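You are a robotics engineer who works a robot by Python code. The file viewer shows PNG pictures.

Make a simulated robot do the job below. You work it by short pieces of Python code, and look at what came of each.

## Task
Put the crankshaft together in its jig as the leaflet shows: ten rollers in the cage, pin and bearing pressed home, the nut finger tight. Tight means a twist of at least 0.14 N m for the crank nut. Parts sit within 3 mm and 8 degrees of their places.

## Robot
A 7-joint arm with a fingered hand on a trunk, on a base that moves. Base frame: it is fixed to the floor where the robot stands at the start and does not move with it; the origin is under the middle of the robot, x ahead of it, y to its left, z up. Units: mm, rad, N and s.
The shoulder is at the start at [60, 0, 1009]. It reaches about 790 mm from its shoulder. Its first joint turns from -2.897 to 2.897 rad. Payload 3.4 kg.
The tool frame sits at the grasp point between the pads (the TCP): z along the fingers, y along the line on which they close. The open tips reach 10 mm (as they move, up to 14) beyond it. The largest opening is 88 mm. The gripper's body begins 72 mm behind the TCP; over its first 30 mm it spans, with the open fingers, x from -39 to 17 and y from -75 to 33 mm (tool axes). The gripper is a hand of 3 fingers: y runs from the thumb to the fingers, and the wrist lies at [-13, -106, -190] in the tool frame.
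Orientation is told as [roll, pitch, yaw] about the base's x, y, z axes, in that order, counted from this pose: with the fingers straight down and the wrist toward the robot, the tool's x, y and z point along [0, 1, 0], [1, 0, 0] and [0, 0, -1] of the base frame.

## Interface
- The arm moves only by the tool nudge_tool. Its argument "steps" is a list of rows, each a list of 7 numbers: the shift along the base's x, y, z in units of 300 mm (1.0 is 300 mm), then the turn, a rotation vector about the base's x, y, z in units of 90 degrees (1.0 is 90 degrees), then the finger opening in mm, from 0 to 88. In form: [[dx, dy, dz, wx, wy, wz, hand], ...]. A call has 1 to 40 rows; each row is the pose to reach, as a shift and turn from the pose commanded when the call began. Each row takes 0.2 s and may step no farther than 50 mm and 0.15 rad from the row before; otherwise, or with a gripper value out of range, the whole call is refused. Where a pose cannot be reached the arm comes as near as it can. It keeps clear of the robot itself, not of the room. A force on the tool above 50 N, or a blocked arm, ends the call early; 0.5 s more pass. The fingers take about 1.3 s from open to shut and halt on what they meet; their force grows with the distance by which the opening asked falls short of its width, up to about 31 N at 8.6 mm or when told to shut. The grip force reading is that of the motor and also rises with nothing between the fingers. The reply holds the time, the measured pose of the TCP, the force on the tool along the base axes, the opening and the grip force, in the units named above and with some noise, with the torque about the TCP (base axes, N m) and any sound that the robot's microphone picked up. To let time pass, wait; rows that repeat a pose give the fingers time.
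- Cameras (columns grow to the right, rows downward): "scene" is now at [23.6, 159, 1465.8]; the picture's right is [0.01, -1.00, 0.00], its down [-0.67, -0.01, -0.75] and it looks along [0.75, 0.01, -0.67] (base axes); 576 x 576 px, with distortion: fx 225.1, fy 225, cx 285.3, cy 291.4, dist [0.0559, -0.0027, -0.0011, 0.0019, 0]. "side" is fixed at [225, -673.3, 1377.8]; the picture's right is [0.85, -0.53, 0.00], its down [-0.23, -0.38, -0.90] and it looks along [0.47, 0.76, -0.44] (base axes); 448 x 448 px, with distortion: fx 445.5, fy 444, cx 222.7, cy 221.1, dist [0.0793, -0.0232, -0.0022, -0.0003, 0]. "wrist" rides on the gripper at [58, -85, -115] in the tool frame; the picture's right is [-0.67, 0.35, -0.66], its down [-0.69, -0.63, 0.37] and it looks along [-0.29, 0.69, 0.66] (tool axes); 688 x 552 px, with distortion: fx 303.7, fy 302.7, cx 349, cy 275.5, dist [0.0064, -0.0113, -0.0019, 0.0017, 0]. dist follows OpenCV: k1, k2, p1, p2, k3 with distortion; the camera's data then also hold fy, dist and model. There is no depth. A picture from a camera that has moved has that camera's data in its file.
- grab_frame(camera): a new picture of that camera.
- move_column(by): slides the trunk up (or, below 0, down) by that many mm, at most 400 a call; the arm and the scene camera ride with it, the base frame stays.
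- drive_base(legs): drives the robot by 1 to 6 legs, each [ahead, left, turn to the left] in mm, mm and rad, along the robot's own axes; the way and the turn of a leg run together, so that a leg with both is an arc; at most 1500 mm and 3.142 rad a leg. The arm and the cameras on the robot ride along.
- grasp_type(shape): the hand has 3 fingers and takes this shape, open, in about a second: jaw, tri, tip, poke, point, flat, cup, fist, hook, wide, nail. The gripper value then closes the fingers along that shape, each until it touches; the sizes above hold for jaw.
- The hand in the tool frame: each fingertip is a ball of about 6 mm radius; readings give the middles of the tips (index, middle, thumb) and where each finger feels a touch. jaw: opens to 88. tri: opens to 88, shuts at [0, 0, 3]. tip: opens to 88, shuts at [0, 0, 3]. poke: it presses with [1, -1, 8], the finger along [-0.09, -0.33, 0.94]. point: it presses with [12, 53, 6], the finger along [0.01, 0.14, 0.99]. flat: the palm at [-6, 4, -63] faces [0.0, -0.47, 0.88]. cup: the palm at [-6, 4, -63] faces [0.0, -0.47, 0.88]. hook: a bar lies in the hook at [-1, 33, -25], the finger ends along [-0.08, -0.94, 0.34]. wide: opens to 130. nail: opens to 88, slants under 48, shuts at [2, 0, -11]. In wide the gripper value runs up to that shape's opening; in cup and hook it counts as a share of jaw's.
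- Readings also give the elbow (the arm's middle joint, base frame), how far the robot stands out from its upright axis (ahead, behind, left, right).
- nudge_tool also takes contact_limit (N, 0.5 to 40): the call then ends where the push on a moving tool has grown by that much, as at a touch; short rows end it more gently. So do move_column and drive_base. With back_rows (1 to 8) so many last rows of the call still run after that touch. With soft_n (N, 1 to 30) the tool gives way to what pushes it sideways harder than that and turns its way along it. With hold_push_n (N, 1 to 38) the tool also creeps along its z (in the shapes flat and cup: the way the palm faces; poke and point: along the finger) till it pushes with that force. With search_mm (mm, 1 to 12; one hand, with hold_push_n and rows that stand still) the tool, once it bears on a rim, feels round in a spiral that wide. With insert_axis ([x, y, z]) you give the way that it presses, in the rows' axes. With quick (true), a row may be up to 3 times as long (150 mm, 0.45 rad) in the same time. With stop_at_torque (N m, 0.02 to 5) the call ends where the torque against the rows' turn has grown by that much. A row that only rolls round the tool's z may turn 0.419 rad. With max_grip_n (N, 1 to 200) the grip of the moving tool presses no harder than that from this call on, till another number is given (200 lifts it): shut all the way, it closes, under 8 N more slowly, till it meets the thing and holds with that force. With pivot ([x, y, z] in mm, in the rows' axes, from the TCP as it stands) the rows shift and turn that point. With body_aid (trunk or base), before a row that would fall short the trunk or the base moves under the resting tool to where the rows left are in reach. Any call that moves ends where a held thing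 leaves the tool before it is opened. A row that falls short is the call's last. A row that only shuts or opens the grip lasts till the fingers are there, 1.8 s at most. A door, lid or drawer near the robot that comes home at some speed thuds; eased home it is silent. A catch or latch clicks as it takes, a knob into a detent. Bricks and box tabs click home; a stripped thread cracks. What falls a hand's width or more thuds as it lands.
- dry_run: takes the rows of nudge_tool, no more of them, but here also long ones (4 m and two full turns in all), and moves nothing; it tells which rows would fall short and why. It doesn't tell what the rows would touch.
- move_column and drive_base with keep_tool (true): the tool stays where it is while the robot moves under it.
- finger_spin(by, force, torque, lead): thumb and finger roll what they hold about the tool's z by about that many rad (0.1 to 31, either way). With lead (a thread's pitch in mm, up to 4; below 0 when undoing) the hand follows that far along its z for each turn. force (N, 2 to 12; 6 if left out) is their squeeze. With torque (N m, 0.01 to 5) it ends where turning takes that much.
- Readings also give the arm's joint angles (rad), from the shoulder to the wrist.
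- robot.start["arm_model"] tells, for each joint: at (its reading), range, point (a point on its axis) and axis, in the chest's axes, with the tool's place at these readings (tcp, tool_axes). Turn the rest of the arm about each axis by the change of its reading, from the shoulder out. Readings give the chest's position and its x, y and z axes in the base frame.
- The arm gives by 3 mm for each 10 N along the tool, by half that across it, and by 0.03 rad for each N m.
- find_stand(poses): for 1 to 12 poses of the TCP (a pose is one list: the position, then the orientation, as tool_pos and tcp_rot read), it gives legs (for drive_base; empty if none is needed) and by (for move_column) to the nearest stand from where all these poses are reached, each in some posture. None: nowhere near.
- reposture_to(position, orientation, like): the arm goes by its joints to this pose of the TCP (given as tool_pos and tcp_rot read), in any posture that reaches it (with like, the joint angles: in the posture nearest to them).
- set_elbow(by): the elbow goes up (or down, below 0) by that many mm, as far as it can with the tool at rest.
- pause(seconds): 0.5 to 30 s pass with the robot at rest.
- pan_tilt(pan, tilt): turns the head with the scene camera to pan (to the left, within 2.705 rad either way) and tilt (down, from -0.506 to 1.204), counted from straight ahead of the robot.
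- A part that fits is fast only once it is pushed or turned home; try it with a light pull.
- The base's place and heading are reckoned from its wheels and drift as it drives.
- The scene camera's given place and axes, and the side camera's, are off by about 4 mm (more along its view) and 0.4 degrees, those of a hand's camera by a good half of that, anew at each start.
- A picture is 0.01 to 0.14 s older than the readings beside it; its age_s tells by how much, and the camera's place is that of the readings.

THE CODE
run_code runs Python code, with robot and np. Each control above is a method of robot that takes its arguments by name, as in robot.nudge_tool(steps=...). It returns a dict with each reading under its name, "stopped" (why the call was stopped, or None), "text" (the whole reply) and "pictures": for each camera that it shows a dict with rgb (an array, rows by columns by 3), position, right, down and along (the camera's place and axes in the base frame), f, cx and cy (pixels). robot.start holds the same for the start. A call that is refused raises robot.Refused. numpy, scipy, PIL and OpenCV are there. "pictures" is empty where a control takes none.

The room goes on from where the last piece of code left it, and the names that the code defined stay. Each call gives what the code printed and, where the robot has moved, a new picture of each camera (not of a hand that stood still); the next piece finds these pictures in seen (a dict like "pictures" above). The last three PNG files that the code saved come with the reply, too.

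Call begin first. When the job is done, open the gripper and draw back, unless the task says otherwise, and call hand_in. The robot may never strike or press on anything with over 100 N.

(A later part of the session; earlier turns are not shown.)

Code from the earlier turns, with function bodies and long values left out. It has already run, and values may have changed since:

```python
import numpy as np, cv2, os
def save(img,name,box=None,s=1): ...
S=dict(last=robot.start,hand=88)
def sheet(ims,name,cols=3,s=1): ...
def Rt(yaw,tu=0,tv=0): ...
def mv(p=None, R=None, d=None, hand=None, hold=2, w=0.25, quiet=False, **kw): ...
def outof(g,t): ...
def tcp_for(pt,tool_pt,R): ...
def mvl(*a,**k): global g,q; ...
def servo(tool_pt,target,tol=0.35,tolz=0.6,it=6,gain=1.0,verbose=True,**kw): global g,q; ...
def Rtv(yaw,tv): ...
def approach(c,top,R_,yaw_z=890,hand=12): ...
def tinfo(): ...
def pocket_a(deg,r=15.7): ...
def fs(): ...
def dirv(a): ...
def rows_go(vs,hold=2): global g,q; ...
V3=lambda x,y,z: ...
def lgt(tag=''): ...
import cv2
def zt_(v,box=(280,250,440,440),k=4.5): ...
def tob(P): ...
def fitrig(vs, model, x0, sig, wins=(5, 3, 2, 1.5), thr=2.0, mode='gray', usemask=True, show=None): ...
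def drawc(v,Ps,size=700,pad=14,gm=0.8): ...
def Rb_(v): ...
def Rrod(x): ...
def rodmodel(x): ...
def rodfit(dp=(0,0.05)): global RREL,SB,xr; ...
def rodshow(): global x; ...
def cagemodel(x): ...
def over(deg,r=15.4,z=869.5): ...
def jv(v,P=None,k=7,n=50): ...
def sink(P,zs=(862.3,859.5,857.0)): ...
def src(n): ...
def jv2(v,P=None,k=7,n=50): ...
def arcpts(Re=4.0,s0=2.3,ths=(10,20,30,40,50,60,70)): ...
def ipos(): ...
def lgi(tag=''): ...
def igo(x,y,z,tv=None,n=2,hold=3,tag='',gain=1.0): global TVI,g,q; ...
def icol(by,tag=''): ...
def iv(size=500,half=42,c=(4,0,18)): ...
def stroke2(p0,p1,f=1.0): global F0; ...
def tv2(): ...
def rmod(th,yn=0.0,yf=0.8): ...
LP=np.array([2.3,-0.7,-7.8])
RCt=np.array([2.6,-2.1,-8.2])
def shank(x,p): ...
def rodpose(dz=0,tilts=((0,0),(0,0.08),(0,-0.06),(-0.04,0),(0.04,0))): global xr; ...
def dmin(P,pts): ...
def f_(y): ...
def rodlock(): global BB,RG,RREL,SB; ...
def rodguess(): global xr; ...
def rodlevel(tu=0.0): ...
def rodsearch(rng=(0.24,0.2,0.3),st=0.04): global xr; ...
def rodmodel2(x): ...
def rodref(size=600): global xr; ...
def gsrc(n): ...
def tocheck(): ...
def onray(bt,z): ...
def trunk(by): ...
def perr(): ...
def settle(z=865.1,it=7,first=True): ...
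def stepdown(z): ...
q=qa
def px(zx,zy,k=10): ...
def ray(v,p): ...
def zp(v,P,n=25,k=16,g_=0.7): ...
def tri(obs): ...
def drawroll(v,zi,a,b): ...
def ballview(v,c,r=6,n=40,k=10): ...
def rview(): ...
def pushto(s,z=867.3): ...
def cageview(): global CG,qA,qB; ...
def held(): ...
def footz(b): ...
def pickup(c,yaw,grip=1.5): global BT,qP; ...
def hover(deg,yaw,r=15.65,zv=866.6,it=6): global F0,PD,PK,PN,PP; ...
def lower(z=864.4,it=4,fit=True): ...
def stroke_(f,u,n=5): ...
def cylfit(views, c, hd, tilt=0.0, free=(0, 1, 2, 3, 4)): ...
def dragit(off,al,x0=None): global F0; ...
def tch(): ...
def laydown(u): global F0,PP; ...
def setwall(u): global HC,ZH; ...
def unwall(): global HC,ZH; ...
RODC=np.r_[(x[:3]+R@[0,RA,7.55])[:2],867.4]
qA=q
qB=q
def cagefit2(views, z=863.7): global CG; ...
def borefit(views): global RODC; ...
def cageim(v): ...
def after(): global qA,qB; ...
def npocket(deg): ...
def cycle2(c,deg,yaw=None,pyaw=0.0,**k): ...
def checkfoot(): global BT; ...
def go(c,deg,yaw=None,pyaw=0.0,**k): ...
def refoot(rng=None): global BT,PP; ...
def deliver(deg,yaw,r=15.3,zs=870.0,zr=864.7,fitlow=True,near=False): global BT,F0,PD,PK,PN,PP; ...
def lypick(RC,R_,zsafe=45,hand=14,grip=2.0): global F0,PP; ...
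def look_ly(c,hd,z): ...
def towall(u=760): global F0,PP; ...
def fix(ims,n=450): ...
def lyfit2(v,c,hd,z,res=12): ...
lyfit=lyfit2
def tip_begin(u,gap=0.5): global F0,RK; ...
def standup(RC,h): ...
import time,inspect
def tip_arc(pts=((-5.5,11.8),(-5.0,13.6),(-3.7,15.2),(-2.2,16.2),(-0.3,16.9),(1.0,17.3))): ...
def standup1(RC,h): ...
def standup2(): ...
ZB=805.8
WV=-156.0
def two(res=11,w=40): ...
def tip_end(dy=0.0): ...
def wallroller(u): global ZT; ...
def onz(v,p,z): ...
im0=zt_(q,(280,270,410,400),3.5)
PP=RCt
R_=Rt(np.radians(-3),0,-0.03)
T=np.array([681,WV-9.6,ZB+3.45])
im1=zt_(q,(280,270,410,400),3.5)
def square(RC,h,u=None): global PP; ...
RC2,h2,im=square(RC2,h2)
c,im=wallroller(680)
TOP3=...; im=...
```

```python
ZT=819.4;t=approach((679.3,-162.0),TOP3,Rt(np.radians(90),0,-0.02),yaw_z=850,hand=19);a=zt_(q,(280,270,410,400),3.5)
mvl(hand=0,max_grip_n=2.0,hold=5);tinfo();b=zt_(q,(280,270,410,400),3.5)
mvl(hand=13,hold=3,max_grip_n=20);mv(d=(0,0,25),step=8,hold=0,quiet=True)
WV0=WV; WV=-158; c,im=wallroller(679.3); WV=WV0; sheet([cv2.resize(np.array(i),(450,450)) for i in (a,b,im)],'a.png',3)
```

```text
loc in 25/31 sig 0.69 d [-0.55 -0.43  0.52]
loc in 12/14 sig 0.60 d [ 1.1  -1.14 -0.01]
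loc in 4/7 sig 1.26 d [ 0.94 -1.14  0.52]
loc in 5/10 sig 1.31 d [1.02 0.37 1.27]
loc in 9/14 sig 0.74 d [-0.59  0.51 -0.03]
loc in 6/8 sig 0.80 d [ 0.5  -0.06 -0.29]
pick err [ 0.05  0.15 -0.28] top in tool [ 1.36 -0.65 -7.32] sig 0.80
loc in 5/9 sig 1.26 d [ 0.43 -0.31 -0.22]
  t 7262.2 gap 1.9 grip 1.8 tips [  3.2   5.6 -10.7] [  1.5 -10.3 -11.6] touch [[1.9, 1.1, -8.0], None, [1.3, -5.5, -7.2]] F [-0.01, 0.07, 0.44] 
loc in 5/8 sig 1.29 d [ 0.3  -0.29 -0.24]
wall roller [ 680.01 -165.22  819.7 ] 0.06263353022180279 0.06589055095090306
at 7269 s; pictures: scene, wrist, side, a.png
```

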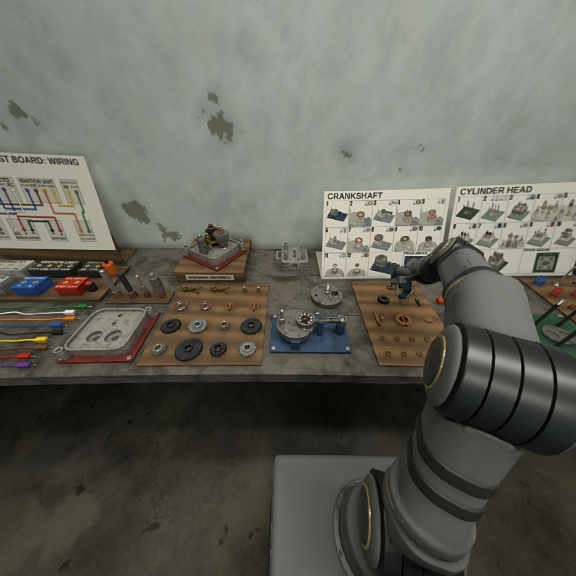

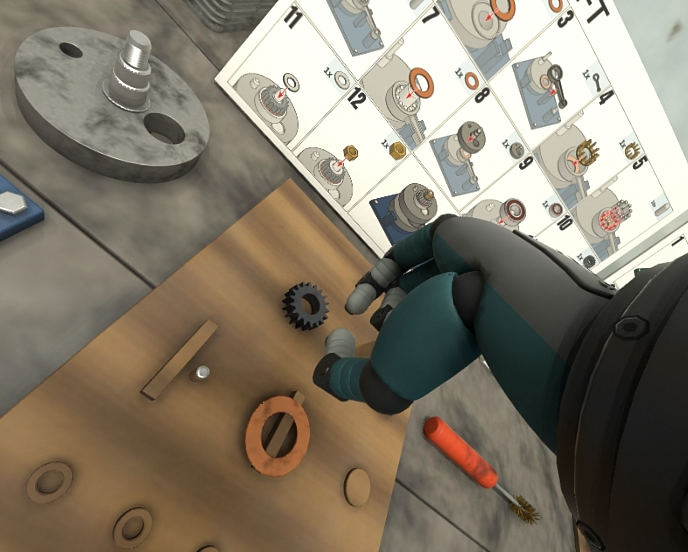

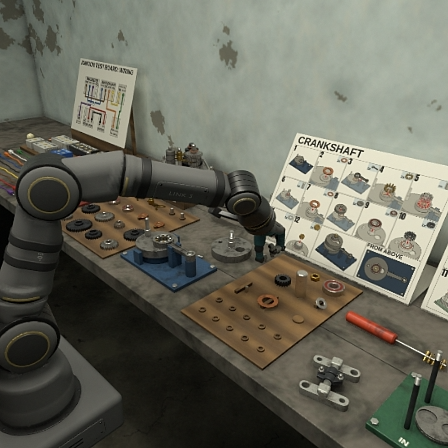

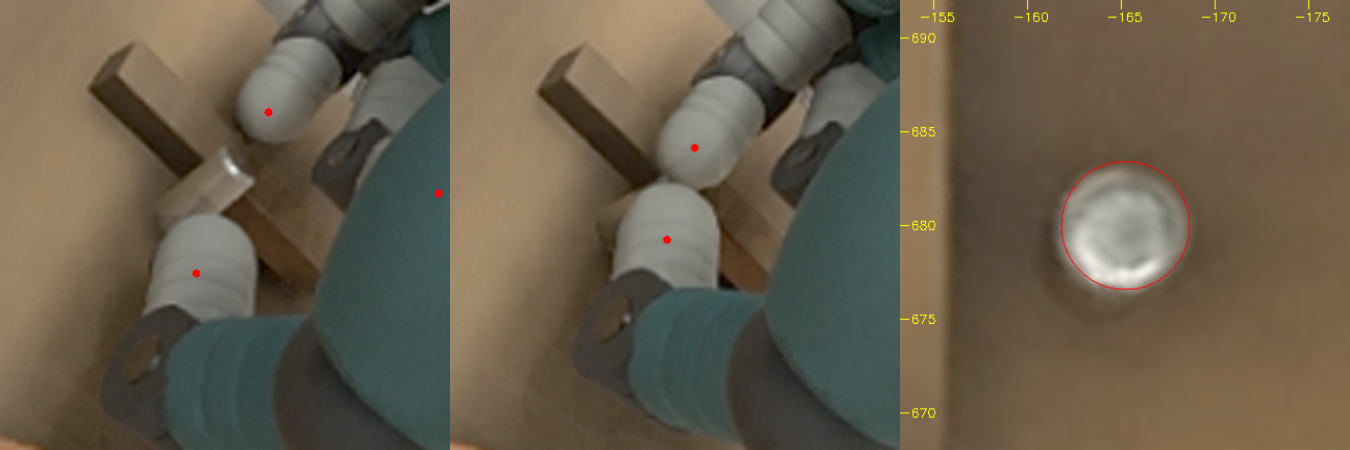

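```python
TOP3=np.array([1.8,-0.8,-7.7])
ok=go(c+[-0.1,0.2,0],144.5,yaw=-25,pyaw=0.0,fitlow=False)
if ok:
    im=after();save(im,'b.png')
```

```text
pick err [-0.23  0.34 -0.21] top in tool [ 2.14 -1.03 -7.49] sig 0.11
  t 7277.9 gap 2.6 grip 2.3 tips [ 2.9  7.  -9.9] [  2.1  -9.7 -12.6] touch [[2.3, 1.3, -6.8], None, [2.0, -5.0, -5.9]] F [0.16, -0.02, 0.94] 
  t 7278.9 gap 2.2 grip 1.9 tips [ 2.9  7.  -9.9] [  1.3  -8.8 -11.7] touch [[1.8, 2.5, -5.7], None, [2.1, -5.1, -6.2]] F [0.0, -0.4, 0.1] 
  t 7282.9 gap 2.2 grip 2.0 tips [ 2.9  7.  -9.9] [  1.3  -8.8 -11.7] touch [[2.3, 1.6, -5.2], None, [2.6, -5.5, -4.8]] F [-0.5, -0.4, 0.4] 
  foot [ 2.13 -1.07  6.9 ] score 21.0 med 8.8
BT [ 2.1  -1.01  6.98]
 settle er 0.90 et -0.96 z 870.00 gap 2.2 foot [ 2.44 -1.08]
 settle er 0.74 et 0.28 z 869.64 gap 2.2 foot [ 2.49 -1.02]
 settle er -0.44 et 0.21 z 870.07 gap 2.2 foot [ 2.5  -1.02]
 settle er 0.20 et -0.21 z 870.33 gap 2.2 foot [ 2.53 -0.95]
 low er -0.09 et -0.43 z 864.53 gap 2.2 foot [ 2.53 -0.95]
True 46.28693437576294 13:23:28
RODC [635.04  68.43 867.4 ] (265, 0.14259775976435646)
CG [634.66  68.6 ] -17.5 (coarse -17)
at 7299 s; pictures: scene, wrist, side, a.png, b.png
```

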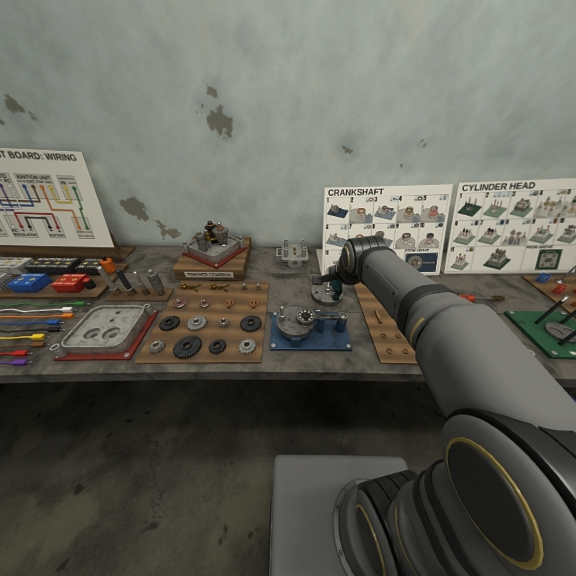

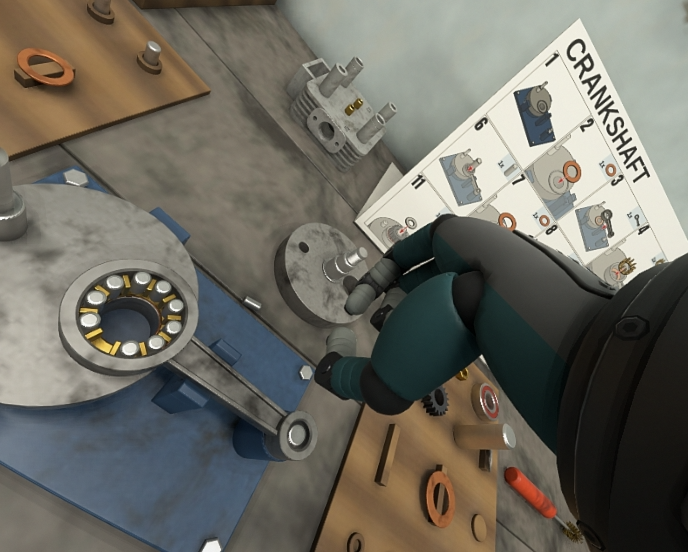

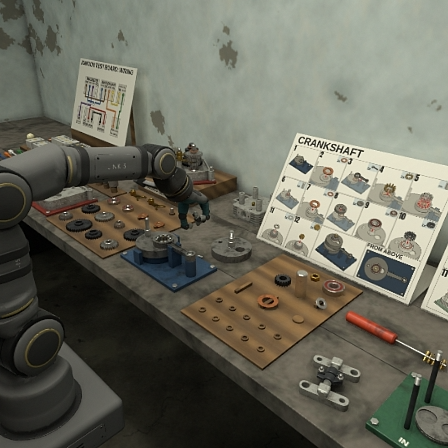

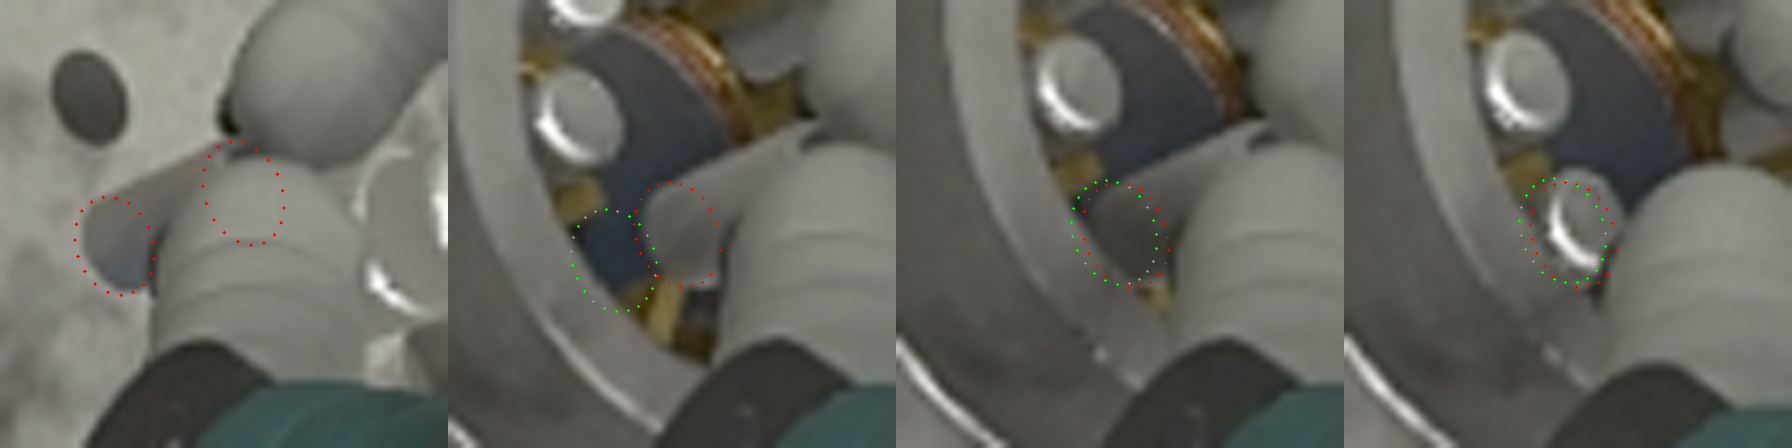

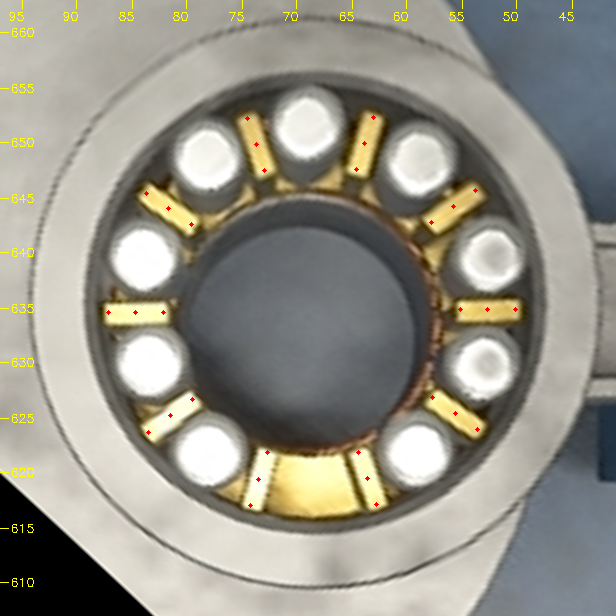

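```python
mvl((775,-25,905),Rt(0,0,0),step=35);RC,h,im0=lyfit(q,np.array([711,22.5,803.65]),103,803.65);RC,h,im0=lyfit(q,RC,h,803.65)
assert np.hypot(RC[0]-711,RC[1]-22.5)<2.5
PP=LP;R_=Rtv(np.radians(h-5),-0.04)
mvl(tcp_for(RC+[0,0,95],PP,R_),R_,hand=21,max_grip_n=20,astep=0.14,step=30,hold=0);mvl(tcp_for(RC+[0,0,22],PP,R_),R_,step=20);servo(PP,RC+[0,0,18],tol=0.6,tolz=1.5,it=2,verbose=False);F0=fs()
mvl(d=RC+[0,0,0.8]-outof(q,PP),step=4,contact_limit=3);print(outof(q,PP)-RC,(fs()-F0).round(1));a=zt_(q,(280,270,410,400),3.5)
if (fs()-F0)[2]<2.5: e=servo(PP,RC+[0,0,0.2],tol=0.6,tolz=0.6,it=2,verbose=False,gain=0.85)
mvl(hand=0,max_grip_n=2.5,hold=4);tinfo();mvl(d=(1,0,4),step=2,hold=1);tinfo();b=zt_(q,(280,270,410,400),3.5)
sheet([cv2.resize(np.array(i),(450,450)) for i in (im0,a,b)],'a.png',3)
if held():
    mvl(d=(8,25,0),step=10,hold=0);T=np.array([748,78,803.65]);R_=Rtv(np.radians(92),-0.04);mvl(tcp_for(T+[0,0,4],PP,R_),R_,step=12,hold=1);mvl(d=T+[0,0,0.8]-outof(q,PP),step=2,hold=1);tinfo()
    mv(hand=22,hold=3,max_grip_n=20,quiet=True);mv(d=(0,0,90),step=15,hold=0,quiet=True)
    mvl((815,30,905),Rt(0,0,0),step=30,astep=0.14,hand=14);RC,h,im=lyfit(q,T,95,803.65);RC,h,im=lyfit(q,RC,h,803.65);save(im,'b.png');print(RC,h,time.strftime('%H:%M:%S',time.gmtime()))
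```

```text
lying [710.99  22.38] head 102.9
lying [710.99  22.37] head 103.0
loc in 29/36 sig 0.20 d [ 0.25 -1.22 -0.27]
[ 0.4  -0.53  1.76] [ 0.3  0.2 -0.1]
loc in 23/31 sig 0.36 d [ 0.98 -0.07 -0.55]
loc in 27/31 sig 0.30 d [ 1.08  0.02 -0.57]
  t 7310.0 gap 11.0 grip 2.5 tips [ 2.  10.4 -9.5] [  2.4 -13.8 -11.9] touch [[2.1, 6.5, -9.2], None, [1.9, -8.4, -9.5]] F [0.02, -0.02, 0.17] 
loc in 25/34 sig 0.30 d [ 0.06 -0.9   0.63]
  t 7310.9 gap 10.9 grip 2.4 tips [ 2.  10.4 -9.5] [  2.4 -13.8 -11.9] touch [[2.5, 5.9, -10.3], None, [2.2, -8.9, -9.4]] F [0.4, -0.5, -0.5] 
  t 7314.4 gap 10.9 grip 2.4 tips [ 2.  10.4 -9.5] [  2.4 -13.8 -11.9] touch [[2.0, 5.9, -10.0], None, [2.2, -8.3, -10.2]] F [0.5, 0.5, 0.7] 
lying [749.42  78.26] head 99.2
lying [749.42  78.26] head 99.2
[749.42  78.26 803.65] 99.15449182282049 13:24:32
at 7321 s; pictures: scene, wrist, side, a.png, b.png
```

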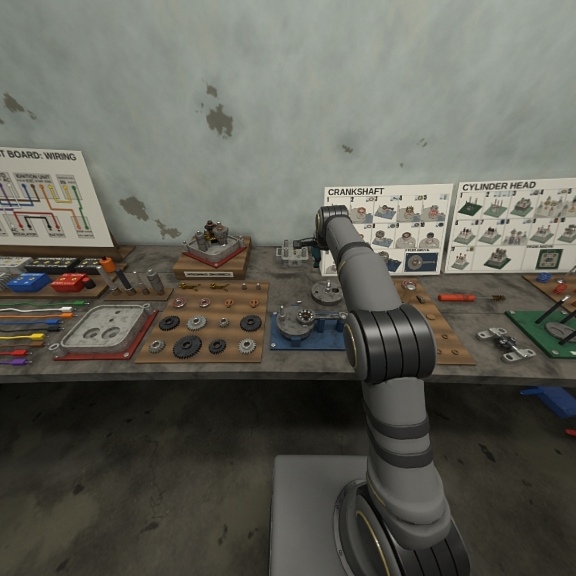

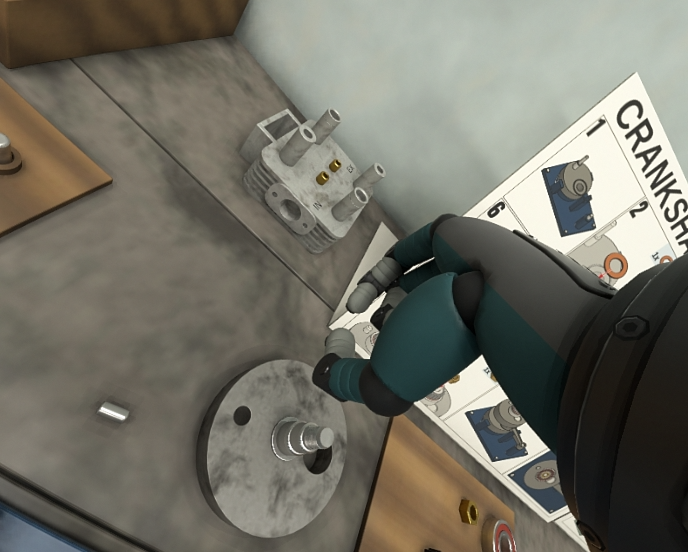

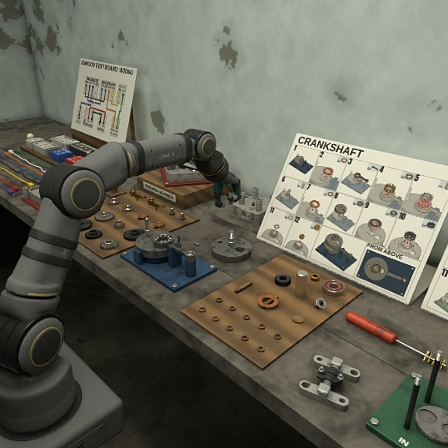

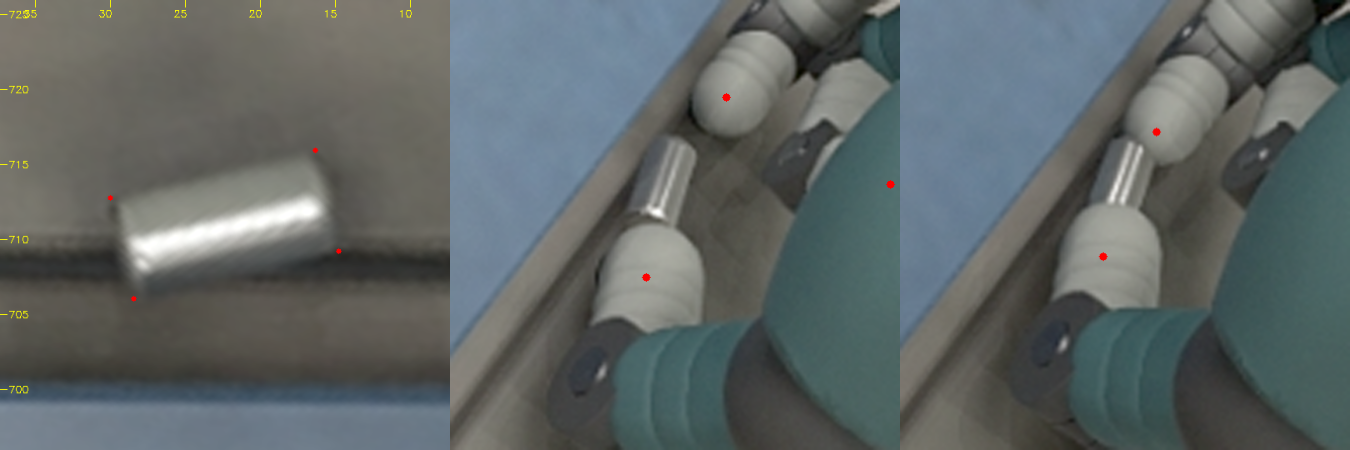

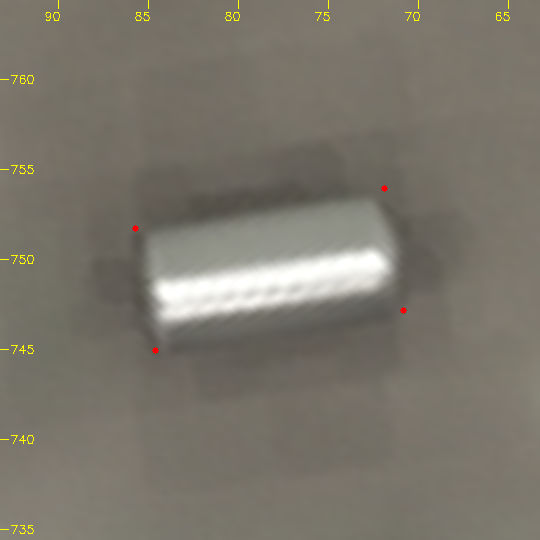

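```python
from scipy.spatial.transform import Rotation as Rot_
R0_=Rtv(np.radians(h-94),-0.04);cands=[R0_@Rot_.from_rotvec([0,s*0.08,0]).as_matrix() for s in (1,-1)];zs_=[(M@np.array([58,-86,-116.]))[2] for M in cands];R_=cands[int(np.argmax(zs_))];print(zs_)
mvl((765,78,895),R_,step=30,hold=0)
ims=lypick(RC,R_,hand=15);tinfo()
RC2,h2,im=towall(682);sheet([cv2.resize(np.array(i),(450,450)) for i in ims+[im]],'a.png',3);print(RC2,h2,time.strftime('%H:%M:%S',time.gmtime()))
if abs(h2-90)>4.5 and abs(h2-90)<14: RC2,h2,im=square(RC2,h2)
if abs(h2-90)<6.9 and -12.5<RC2[1]-WV<-7:
    ims=standup1(RC2+[-0.3,0,0],h2);sheet([cv2.resize(np.array(i),(440,440)) for i in ims[-2:]+two()],'b.png',4);print(q['sig'],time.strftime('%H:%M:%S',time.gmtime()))
```

```text
[np.float64(116.72876902860146), np.float64(107.46607962301937)]
err [-0.56  0.05  0.2 ] F [ 0.2  0.6 -1.5] sig 0.08
  t 7327.9 gap 1.4 grip 1.7 tips [  3.2   5.8 -10.1] [  1.4  -9.9 -11.4] touch [[1.7, 0.4, -8.3], None, [2.2, -5.2, -9.5]] F [0.09, -0.15, 0.38] 
  t 7328.9 gap 1.1 grip 2.2 tips [  3.2   5.8 -10.1] [  1.4  -9.9 -11.4] touch [[1.8, 0.8, -7.7], None, [1.8, -4.6, -9.4]] F [-0.2, 0.2, 0.1] 
lay [0.46 0.08 1.35] [-0.1  0.7  2.9]
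lying [ 684.66 -165.26] head 95.2
lying [ 684.66 -165.25] head 95.2
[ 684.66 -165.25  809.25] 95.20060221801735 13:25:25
  t 7347.9 gap 2.4 grip 2.0 tips [ 2.1  6.  -9.1] [  1.3  -8.6 -11.4] touch [[3.5, 1.7, -7.9], None, [2.2, -5.1, -8.8]] F [0.17, 0.2, 0.41] 
  t 7348.7 gap 2.0 grip 2.0 tips [ 2.1  6.  -9.1] [  1.3  -8.6 -11.4] touch [[1.4, 0.7, -8.3], None, [0.4, -3.9, -8.0]] F [0.3, 0.0, -0.4] 
lying [ 684.29 -166.  ] head 91.7
lying [ 684.29 -165.99] head 91.7
down thumb x -11.9 y 0.3 z 6.3 | Fx 0.4 Fy 0.1 Fz 0.8   
touch thumb x -7.4 y -0.1 z 5.8 | Fx 0.2 Fy 0.5 Fz 0.6 touch dx 3.9 dy 0.2 dz -1.4  
push thumb x -6.9 y 0.2 z 5.9 | Fx -1.2 Fy 0.2 Fz 1.1 touch dx 3.6 dy 0.4 dz -1.3  
push thumb x -6.4 y 0.5 z 5.7 | Fx -1.9 Fy 0.0 Fz 1.0 touch dx 3.1 dy 0.4 dz -0.6  
push thumb x -6.6 y 0.5 z 5.9 | Fx -2.6 Fy -0.0 Fz 1.5 touch dx 4.3 dy -0.3 dz -2.1  
 thumb x -6.5 y 0.3 z 7.9 | Fx -4.6 Fy 0.3 Fz 1.0 touch dx 3.9 dy 0.3 dz -0.3  
 thumb x -6.7 y 0.7 z 9.9 | Fx -2.6 Fy 0.2 Fz 1.9 touch dx 5.1 dy 0.2 dz -1.7  
p -5.5 11.8 thumb x -4.9 y -0.2 z 12.0 | Fx -3.5 Fy -0.3 Fz 1.4 touch dx 3.4 dy 0.8 dz -1.9  
p -5.0 13.6 thumb x -5.3 y 0.2 z 12.3 | Fx -2.8 Fy -0.4 Fz 1.9 touch dx 4.0 dy -0.0 dz -2.9  
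p -3.7 15.2 thumb x -2.9 y 0.1 z 16.4 | Fx -1.6 Fy -0.4 Fz 2.2 touch dx 3.3 dy -0.2 dz -4.5  
p -2.2 16.2 thumb x -2.2 y -0.5 z 16.2 | Fx -1.6 Fy 0.1 Fz 3.4 touch dx 3.3 dy 1.3 dz -3.0  
p -0.3 16.9 thumb x 0.8 y 0.1 z 18.0 | Fx -1.3 Fy -0.3 Fz 4.1 touch dx 2.3 dy -1.1 dz -4.3  
p 1.0 17.3 thumb x 0.8 y 0.1 z 18.0 | Fx -0.8 Fy -0.1 Fz 4.0 touch dx 1.7 dy -0.9 dz -4.6  
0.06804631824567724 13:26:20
at 7375 s; pictures: scene, wrist, side, a.png, b.png
```

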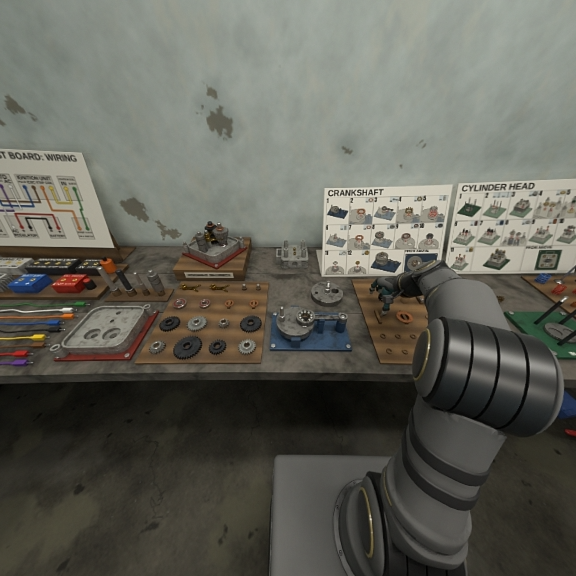

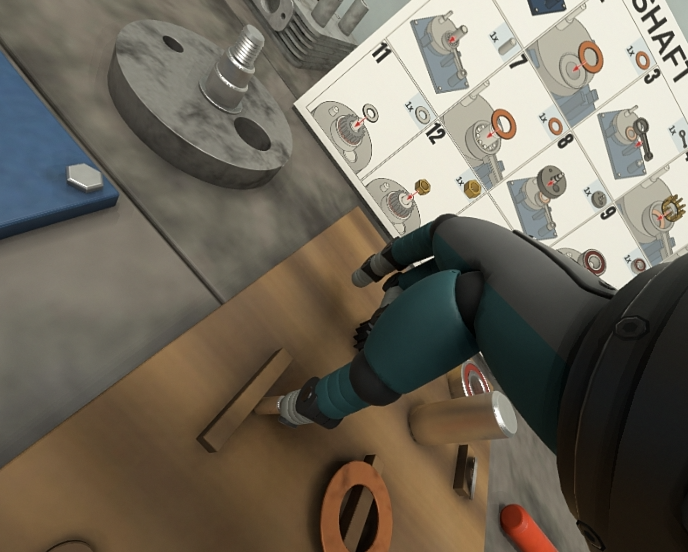

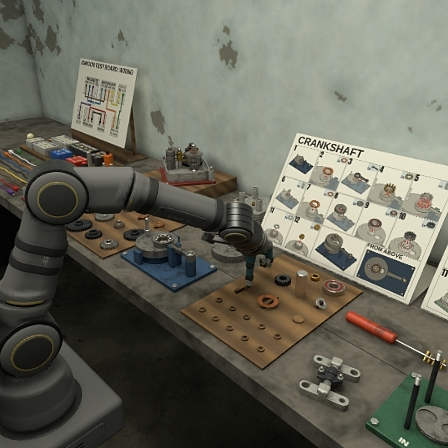

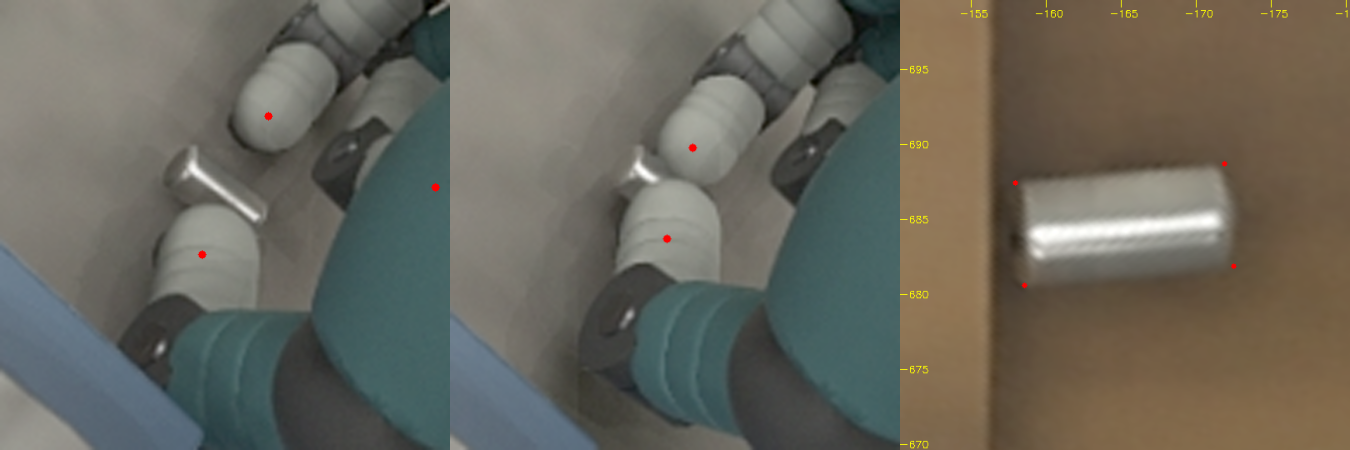

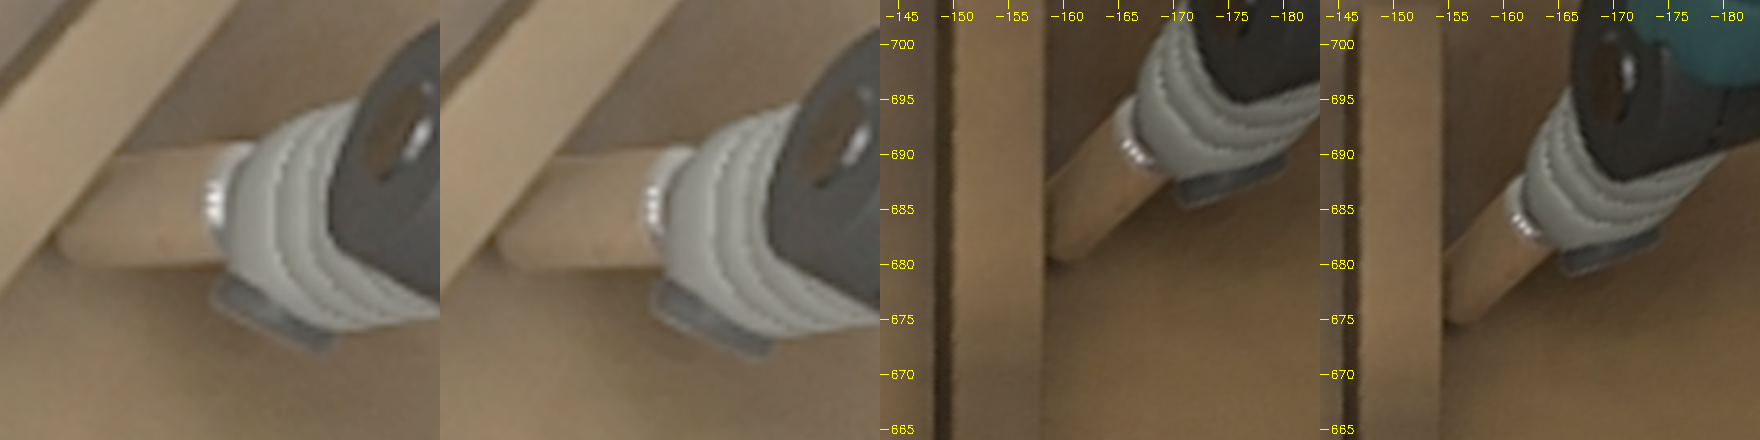

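```python
tip_end(0.6);c,im=wallroller(683.5);save(im,'c.png')
if abs(c[1]+160)<1.0:
    im=pickup(c,0.0,grip=2.0);d=npocket(180.5)
    mvl((665,12,885),step=22,hold=0);mvl((612,22,880),step=20,hold=0)
    ok,ims=deliver(d,0,fitlow=False);print(ok);sheet([cv2.resize(i,(448,448)) for i in [im]+ims[-3:]],'a.png',4)
    if ok:
        im=after();save(im,'b.png')
```

```text
fin thumb x 2.5 y 1.1 z 20.6 | Fx 0.4 Fy 0.3 Fz 0.4   
wall roller [ 683.68 -159.86  819.7 ] 0.06345555315980987 0.06228796280162694
pick err [ 0.34 -0.06 -0.25] top in tool [ 1.73 -0.46 -7.45] sig 0.10
  t 7389.1 gap 2.1 grip 2.3 tips [  3.2   6.4 -10. ] [  2.   -9.4 -11.9] touch [[1.8, 1.7, -6.2], None, [2.3, -4.2, -6.6]] F [0.11, -0.03, 1.03] 
  t 7390.3 gap 2.1 grip 2.1 tips [  3.2   6.4 -10. ] [  2.   -9.4 -11.9] touch [[2.0, 2.1, -5.4], None, [1.1, -2.9, -4.5]] F [-0.2, -0.1, -0.2] 
  t 7393.9 gap 2.0 grip 1.6 tips [  3.2   6.4 -10. ] [  1.9  -8.4 -11.8] touch [[2.6, 2.8, -6.2], None, [3.3, -4.0, -5.5]] F [0.0, -0.4, -0.6] 
  foot [ 2.   -1.33  6.9 ] score 21.1 med 8.6
BT [ 1.91 -1.19  7.1 ]
 settle er -0.16 et -0.30 z 869.64 gap 2.0 foot [ 2.32 -1.35]
 low er 0.03 et -0.64 z 864.83 gap 2.0 foot [ 2.32 -1.35]
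 settle er -0.84 et -0.10 z 870.55 gap 2.0 foot [ 2.4  -1.42]
 settle er 0.57 et -0.27 z 869.56 gap 2.0 foot [ 2.37 -1.42]
 settle er -0.12 et -0.72 z 870.08 gap 2.0 foot [ 2.38 -1.42]
 settle er 0.04 et -0.09 z 870.34 gap 2.0 foot [ 2.42 -1.42]
 low er 0.56 et 0.58 z 864.80 gap 2.0 foot [ 2.42 -1.42]
 settle er 0.39 et -0.15 z 870.16 gap 2.0 foot [ 2.44 -1.42]
 low er -0.07 et -0.37 z 865.18 gap 2.0 foot [ 2.44 -1.42]
True
RODC [635.03  68.43 867.4 ] (262, 0.13403604404475705)
CG [634.68  68.63] -17.6 (coarse -17)
at 7416 s; pictures: scene, wrist, side, c.png, a.png, b.png
```

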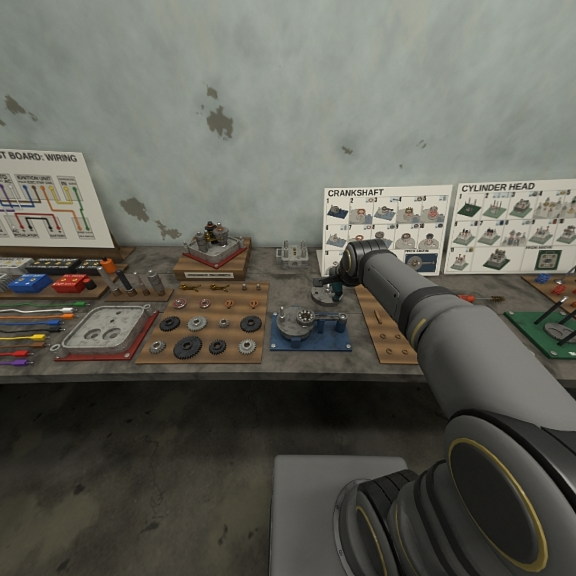

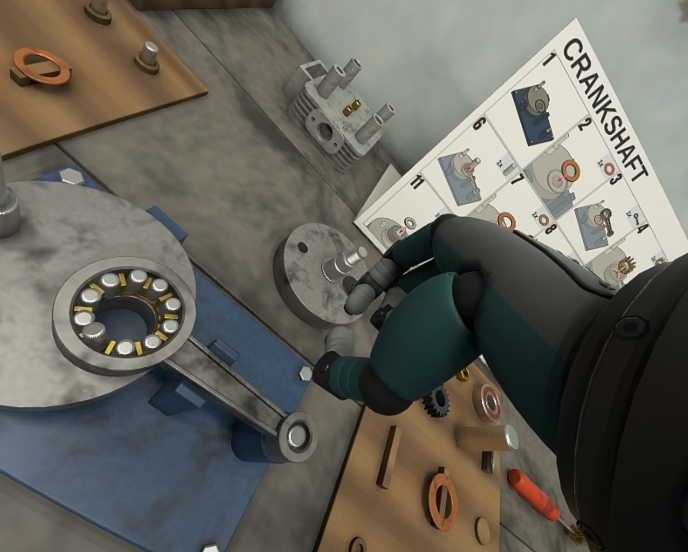

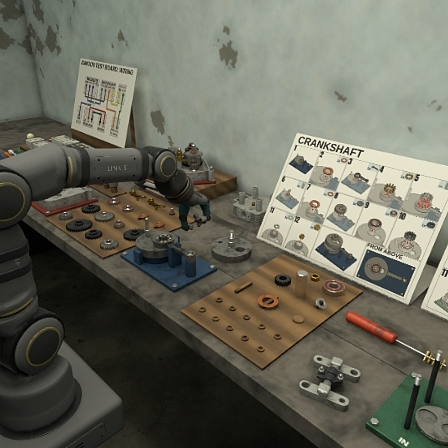

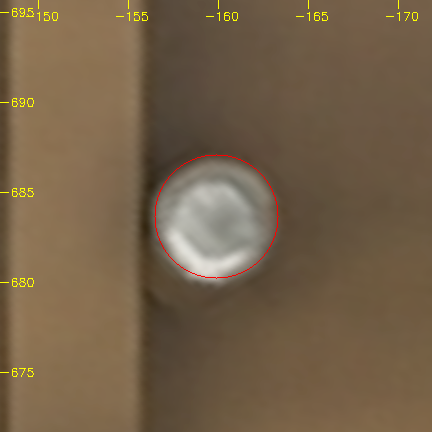

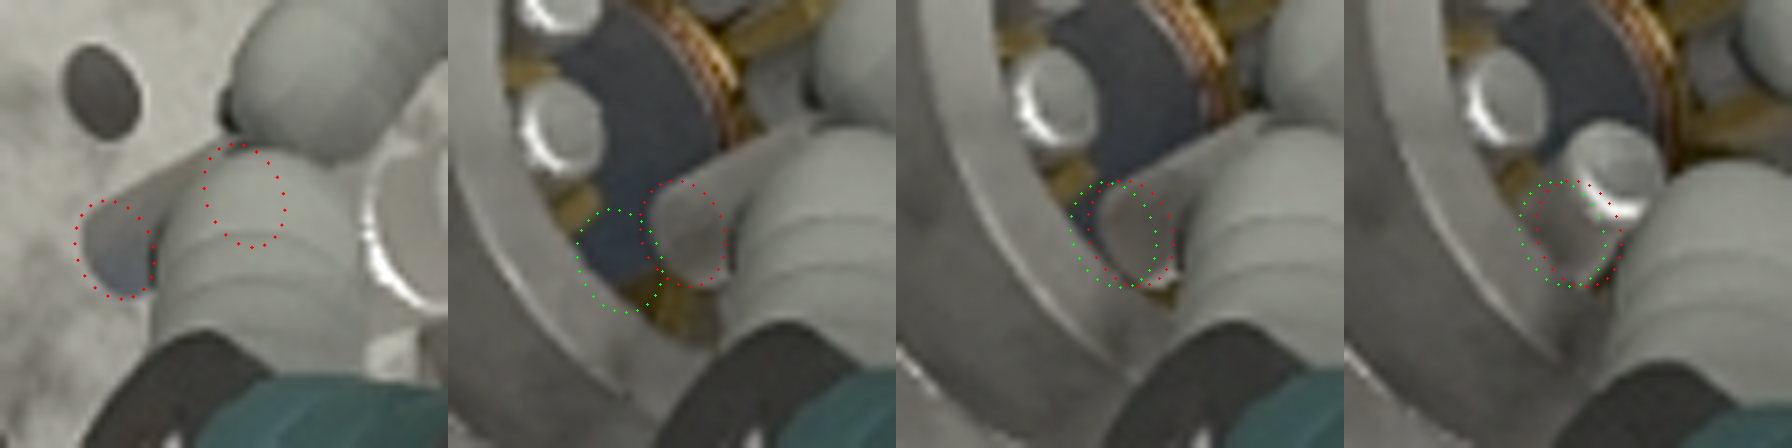

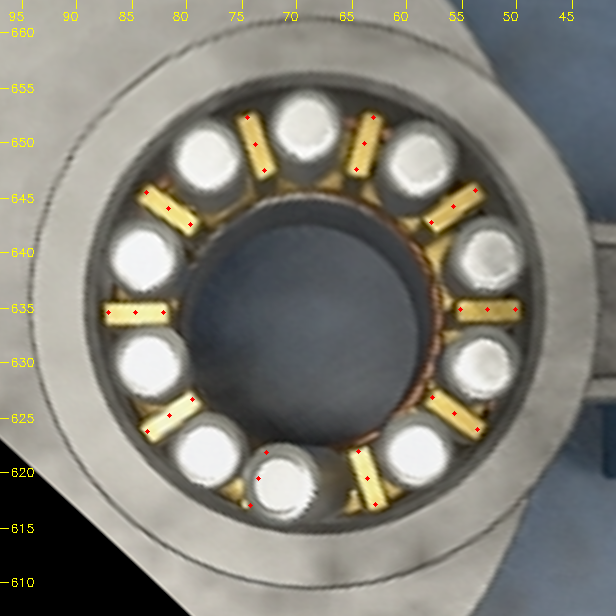

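```python
PK=pocket_a(180.5,15.7);PD=dirv(180.5)[:2];PN=np.array([-PD[1],PD[0]])
mvl((650,95,925),Rt(np.radians(90),0,-0.02),step=25,astep=0.14);qC=q
x,out=cylfit([qA,qB,qC],np.array([619.6,69.4,866.0]),90,73)
a=np.array([np.cos(x[3])*np.cos(x[4]),np.sin(x[3])*np.cos(x[4]),np.sin(x[4])]);TP=x[:3]+7*a
for P in (TP,x[:3]-7*a): print(P,'r %.2f t %.2f'%((P[:2]-RODC[:2])@PD,(P[:2]-PK)@PN))
sheet(out,'a.png',3); print(q['sig'])
```

```text
cyl [619.    69.7  867.44] [86.6 71.3] 2.08
[619.13  71.94 874.07] r 15.87 t -3.43
[618.87  67.46 860.81] r 16.18 t 1.05
0.10028132065960313
at 7419 s; pictures: scene, wrist, side, a.png
```

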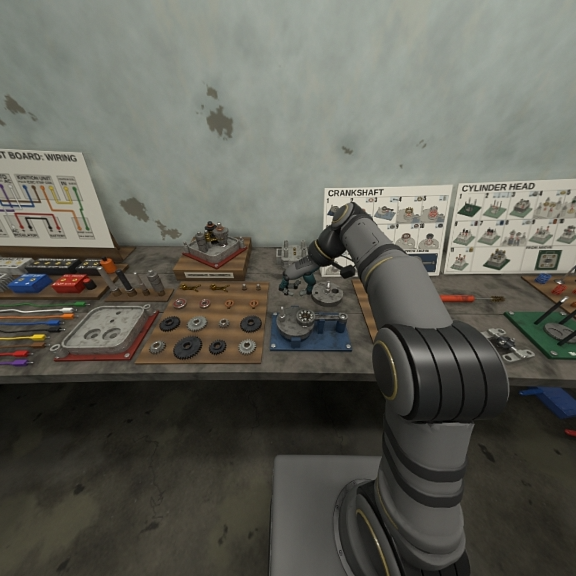

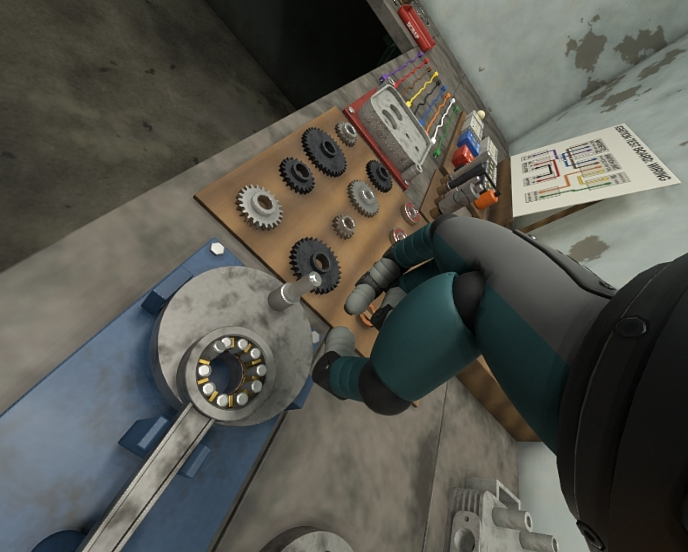

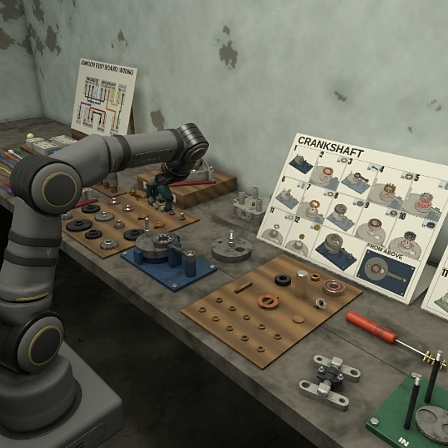

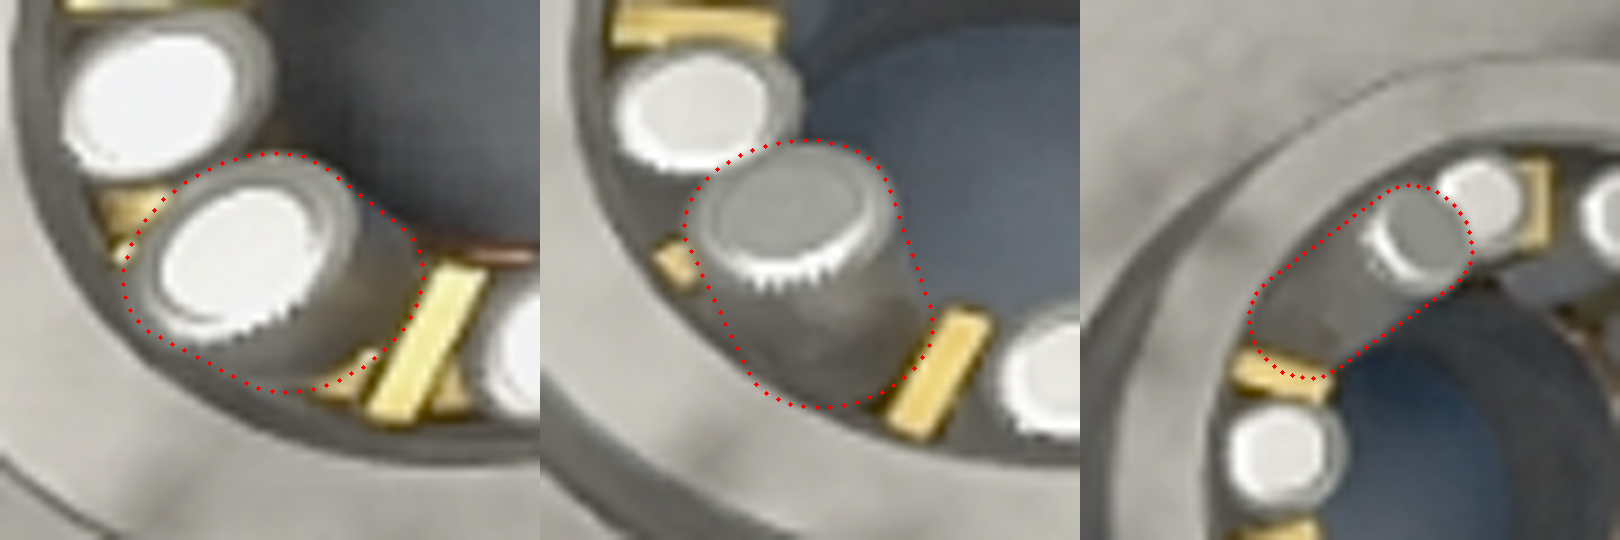

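```python
ZT=873.0;cT=RODC[:2]+PD*16.1+PN*(-2.2);R_=Rt(np.radians(80),0,-0.02)
t=approach(cT,np.array([1.7,-0.8,-7.6]),R_,yaw_z=915,hand=14);tinfo();ims=[zp(q,TP,32,7)[0]];F0=fs()
mvl(hand=0,max_grip_n=2.0,hold=5);tinfo();ims.append(zp(q,TP,32,7)[0])
if held():
    T=np.r_[RODC[:2]+PD*15.9+PN*0.2,872.8]
    for k in range(3):
        e=T-outof(q,TOP3);e[2]=min(e[2],0)
        if np.hypot(*e[:2])<0.5: break
        mvl(d=e*0.8,step=0.9,w=0.1);p=outof(q,TOP3);print('r %.2f t %.2f z %.2f'%((p[:2]-RODC[:2])@PD,(p[:2]-PK)@PN,p[2]),(fs()-F0).round(1),S['last']['finger_gap'],held());ims.append(zp(q,TP,32,7)[0])
        if not held(): break
sheet(ims[-4:],'a.png',4)
if not held():
    im=after();save(im,'b.png')
```

```text
pick err [-0.27 -0.3  -0.27] top in tool [ 1.92 -1.14 -7.34] sig 0.10
  t 7425.1 gap 13.2 grip 0.0 tips [  1.3  13.  -10.6] [  1.9 -14.  -12.4] touch None F [0.11, 0.25, 0.01] 
  t 7427.1 gap 0.0 grip 1.9 tips [  2.6   2.8 -10.2] [  1.6  -8.4 -12.2] touch None F [-0.01, 0.09, 0.04] 
RODC [634.43  68.55 867.4 ] (264, 0.13184705288787202)
CG [634.7   69.05] -17.9 (coarse -18)
at 7432 s; pictures: scene, wrist, side, a.png, b.png
```

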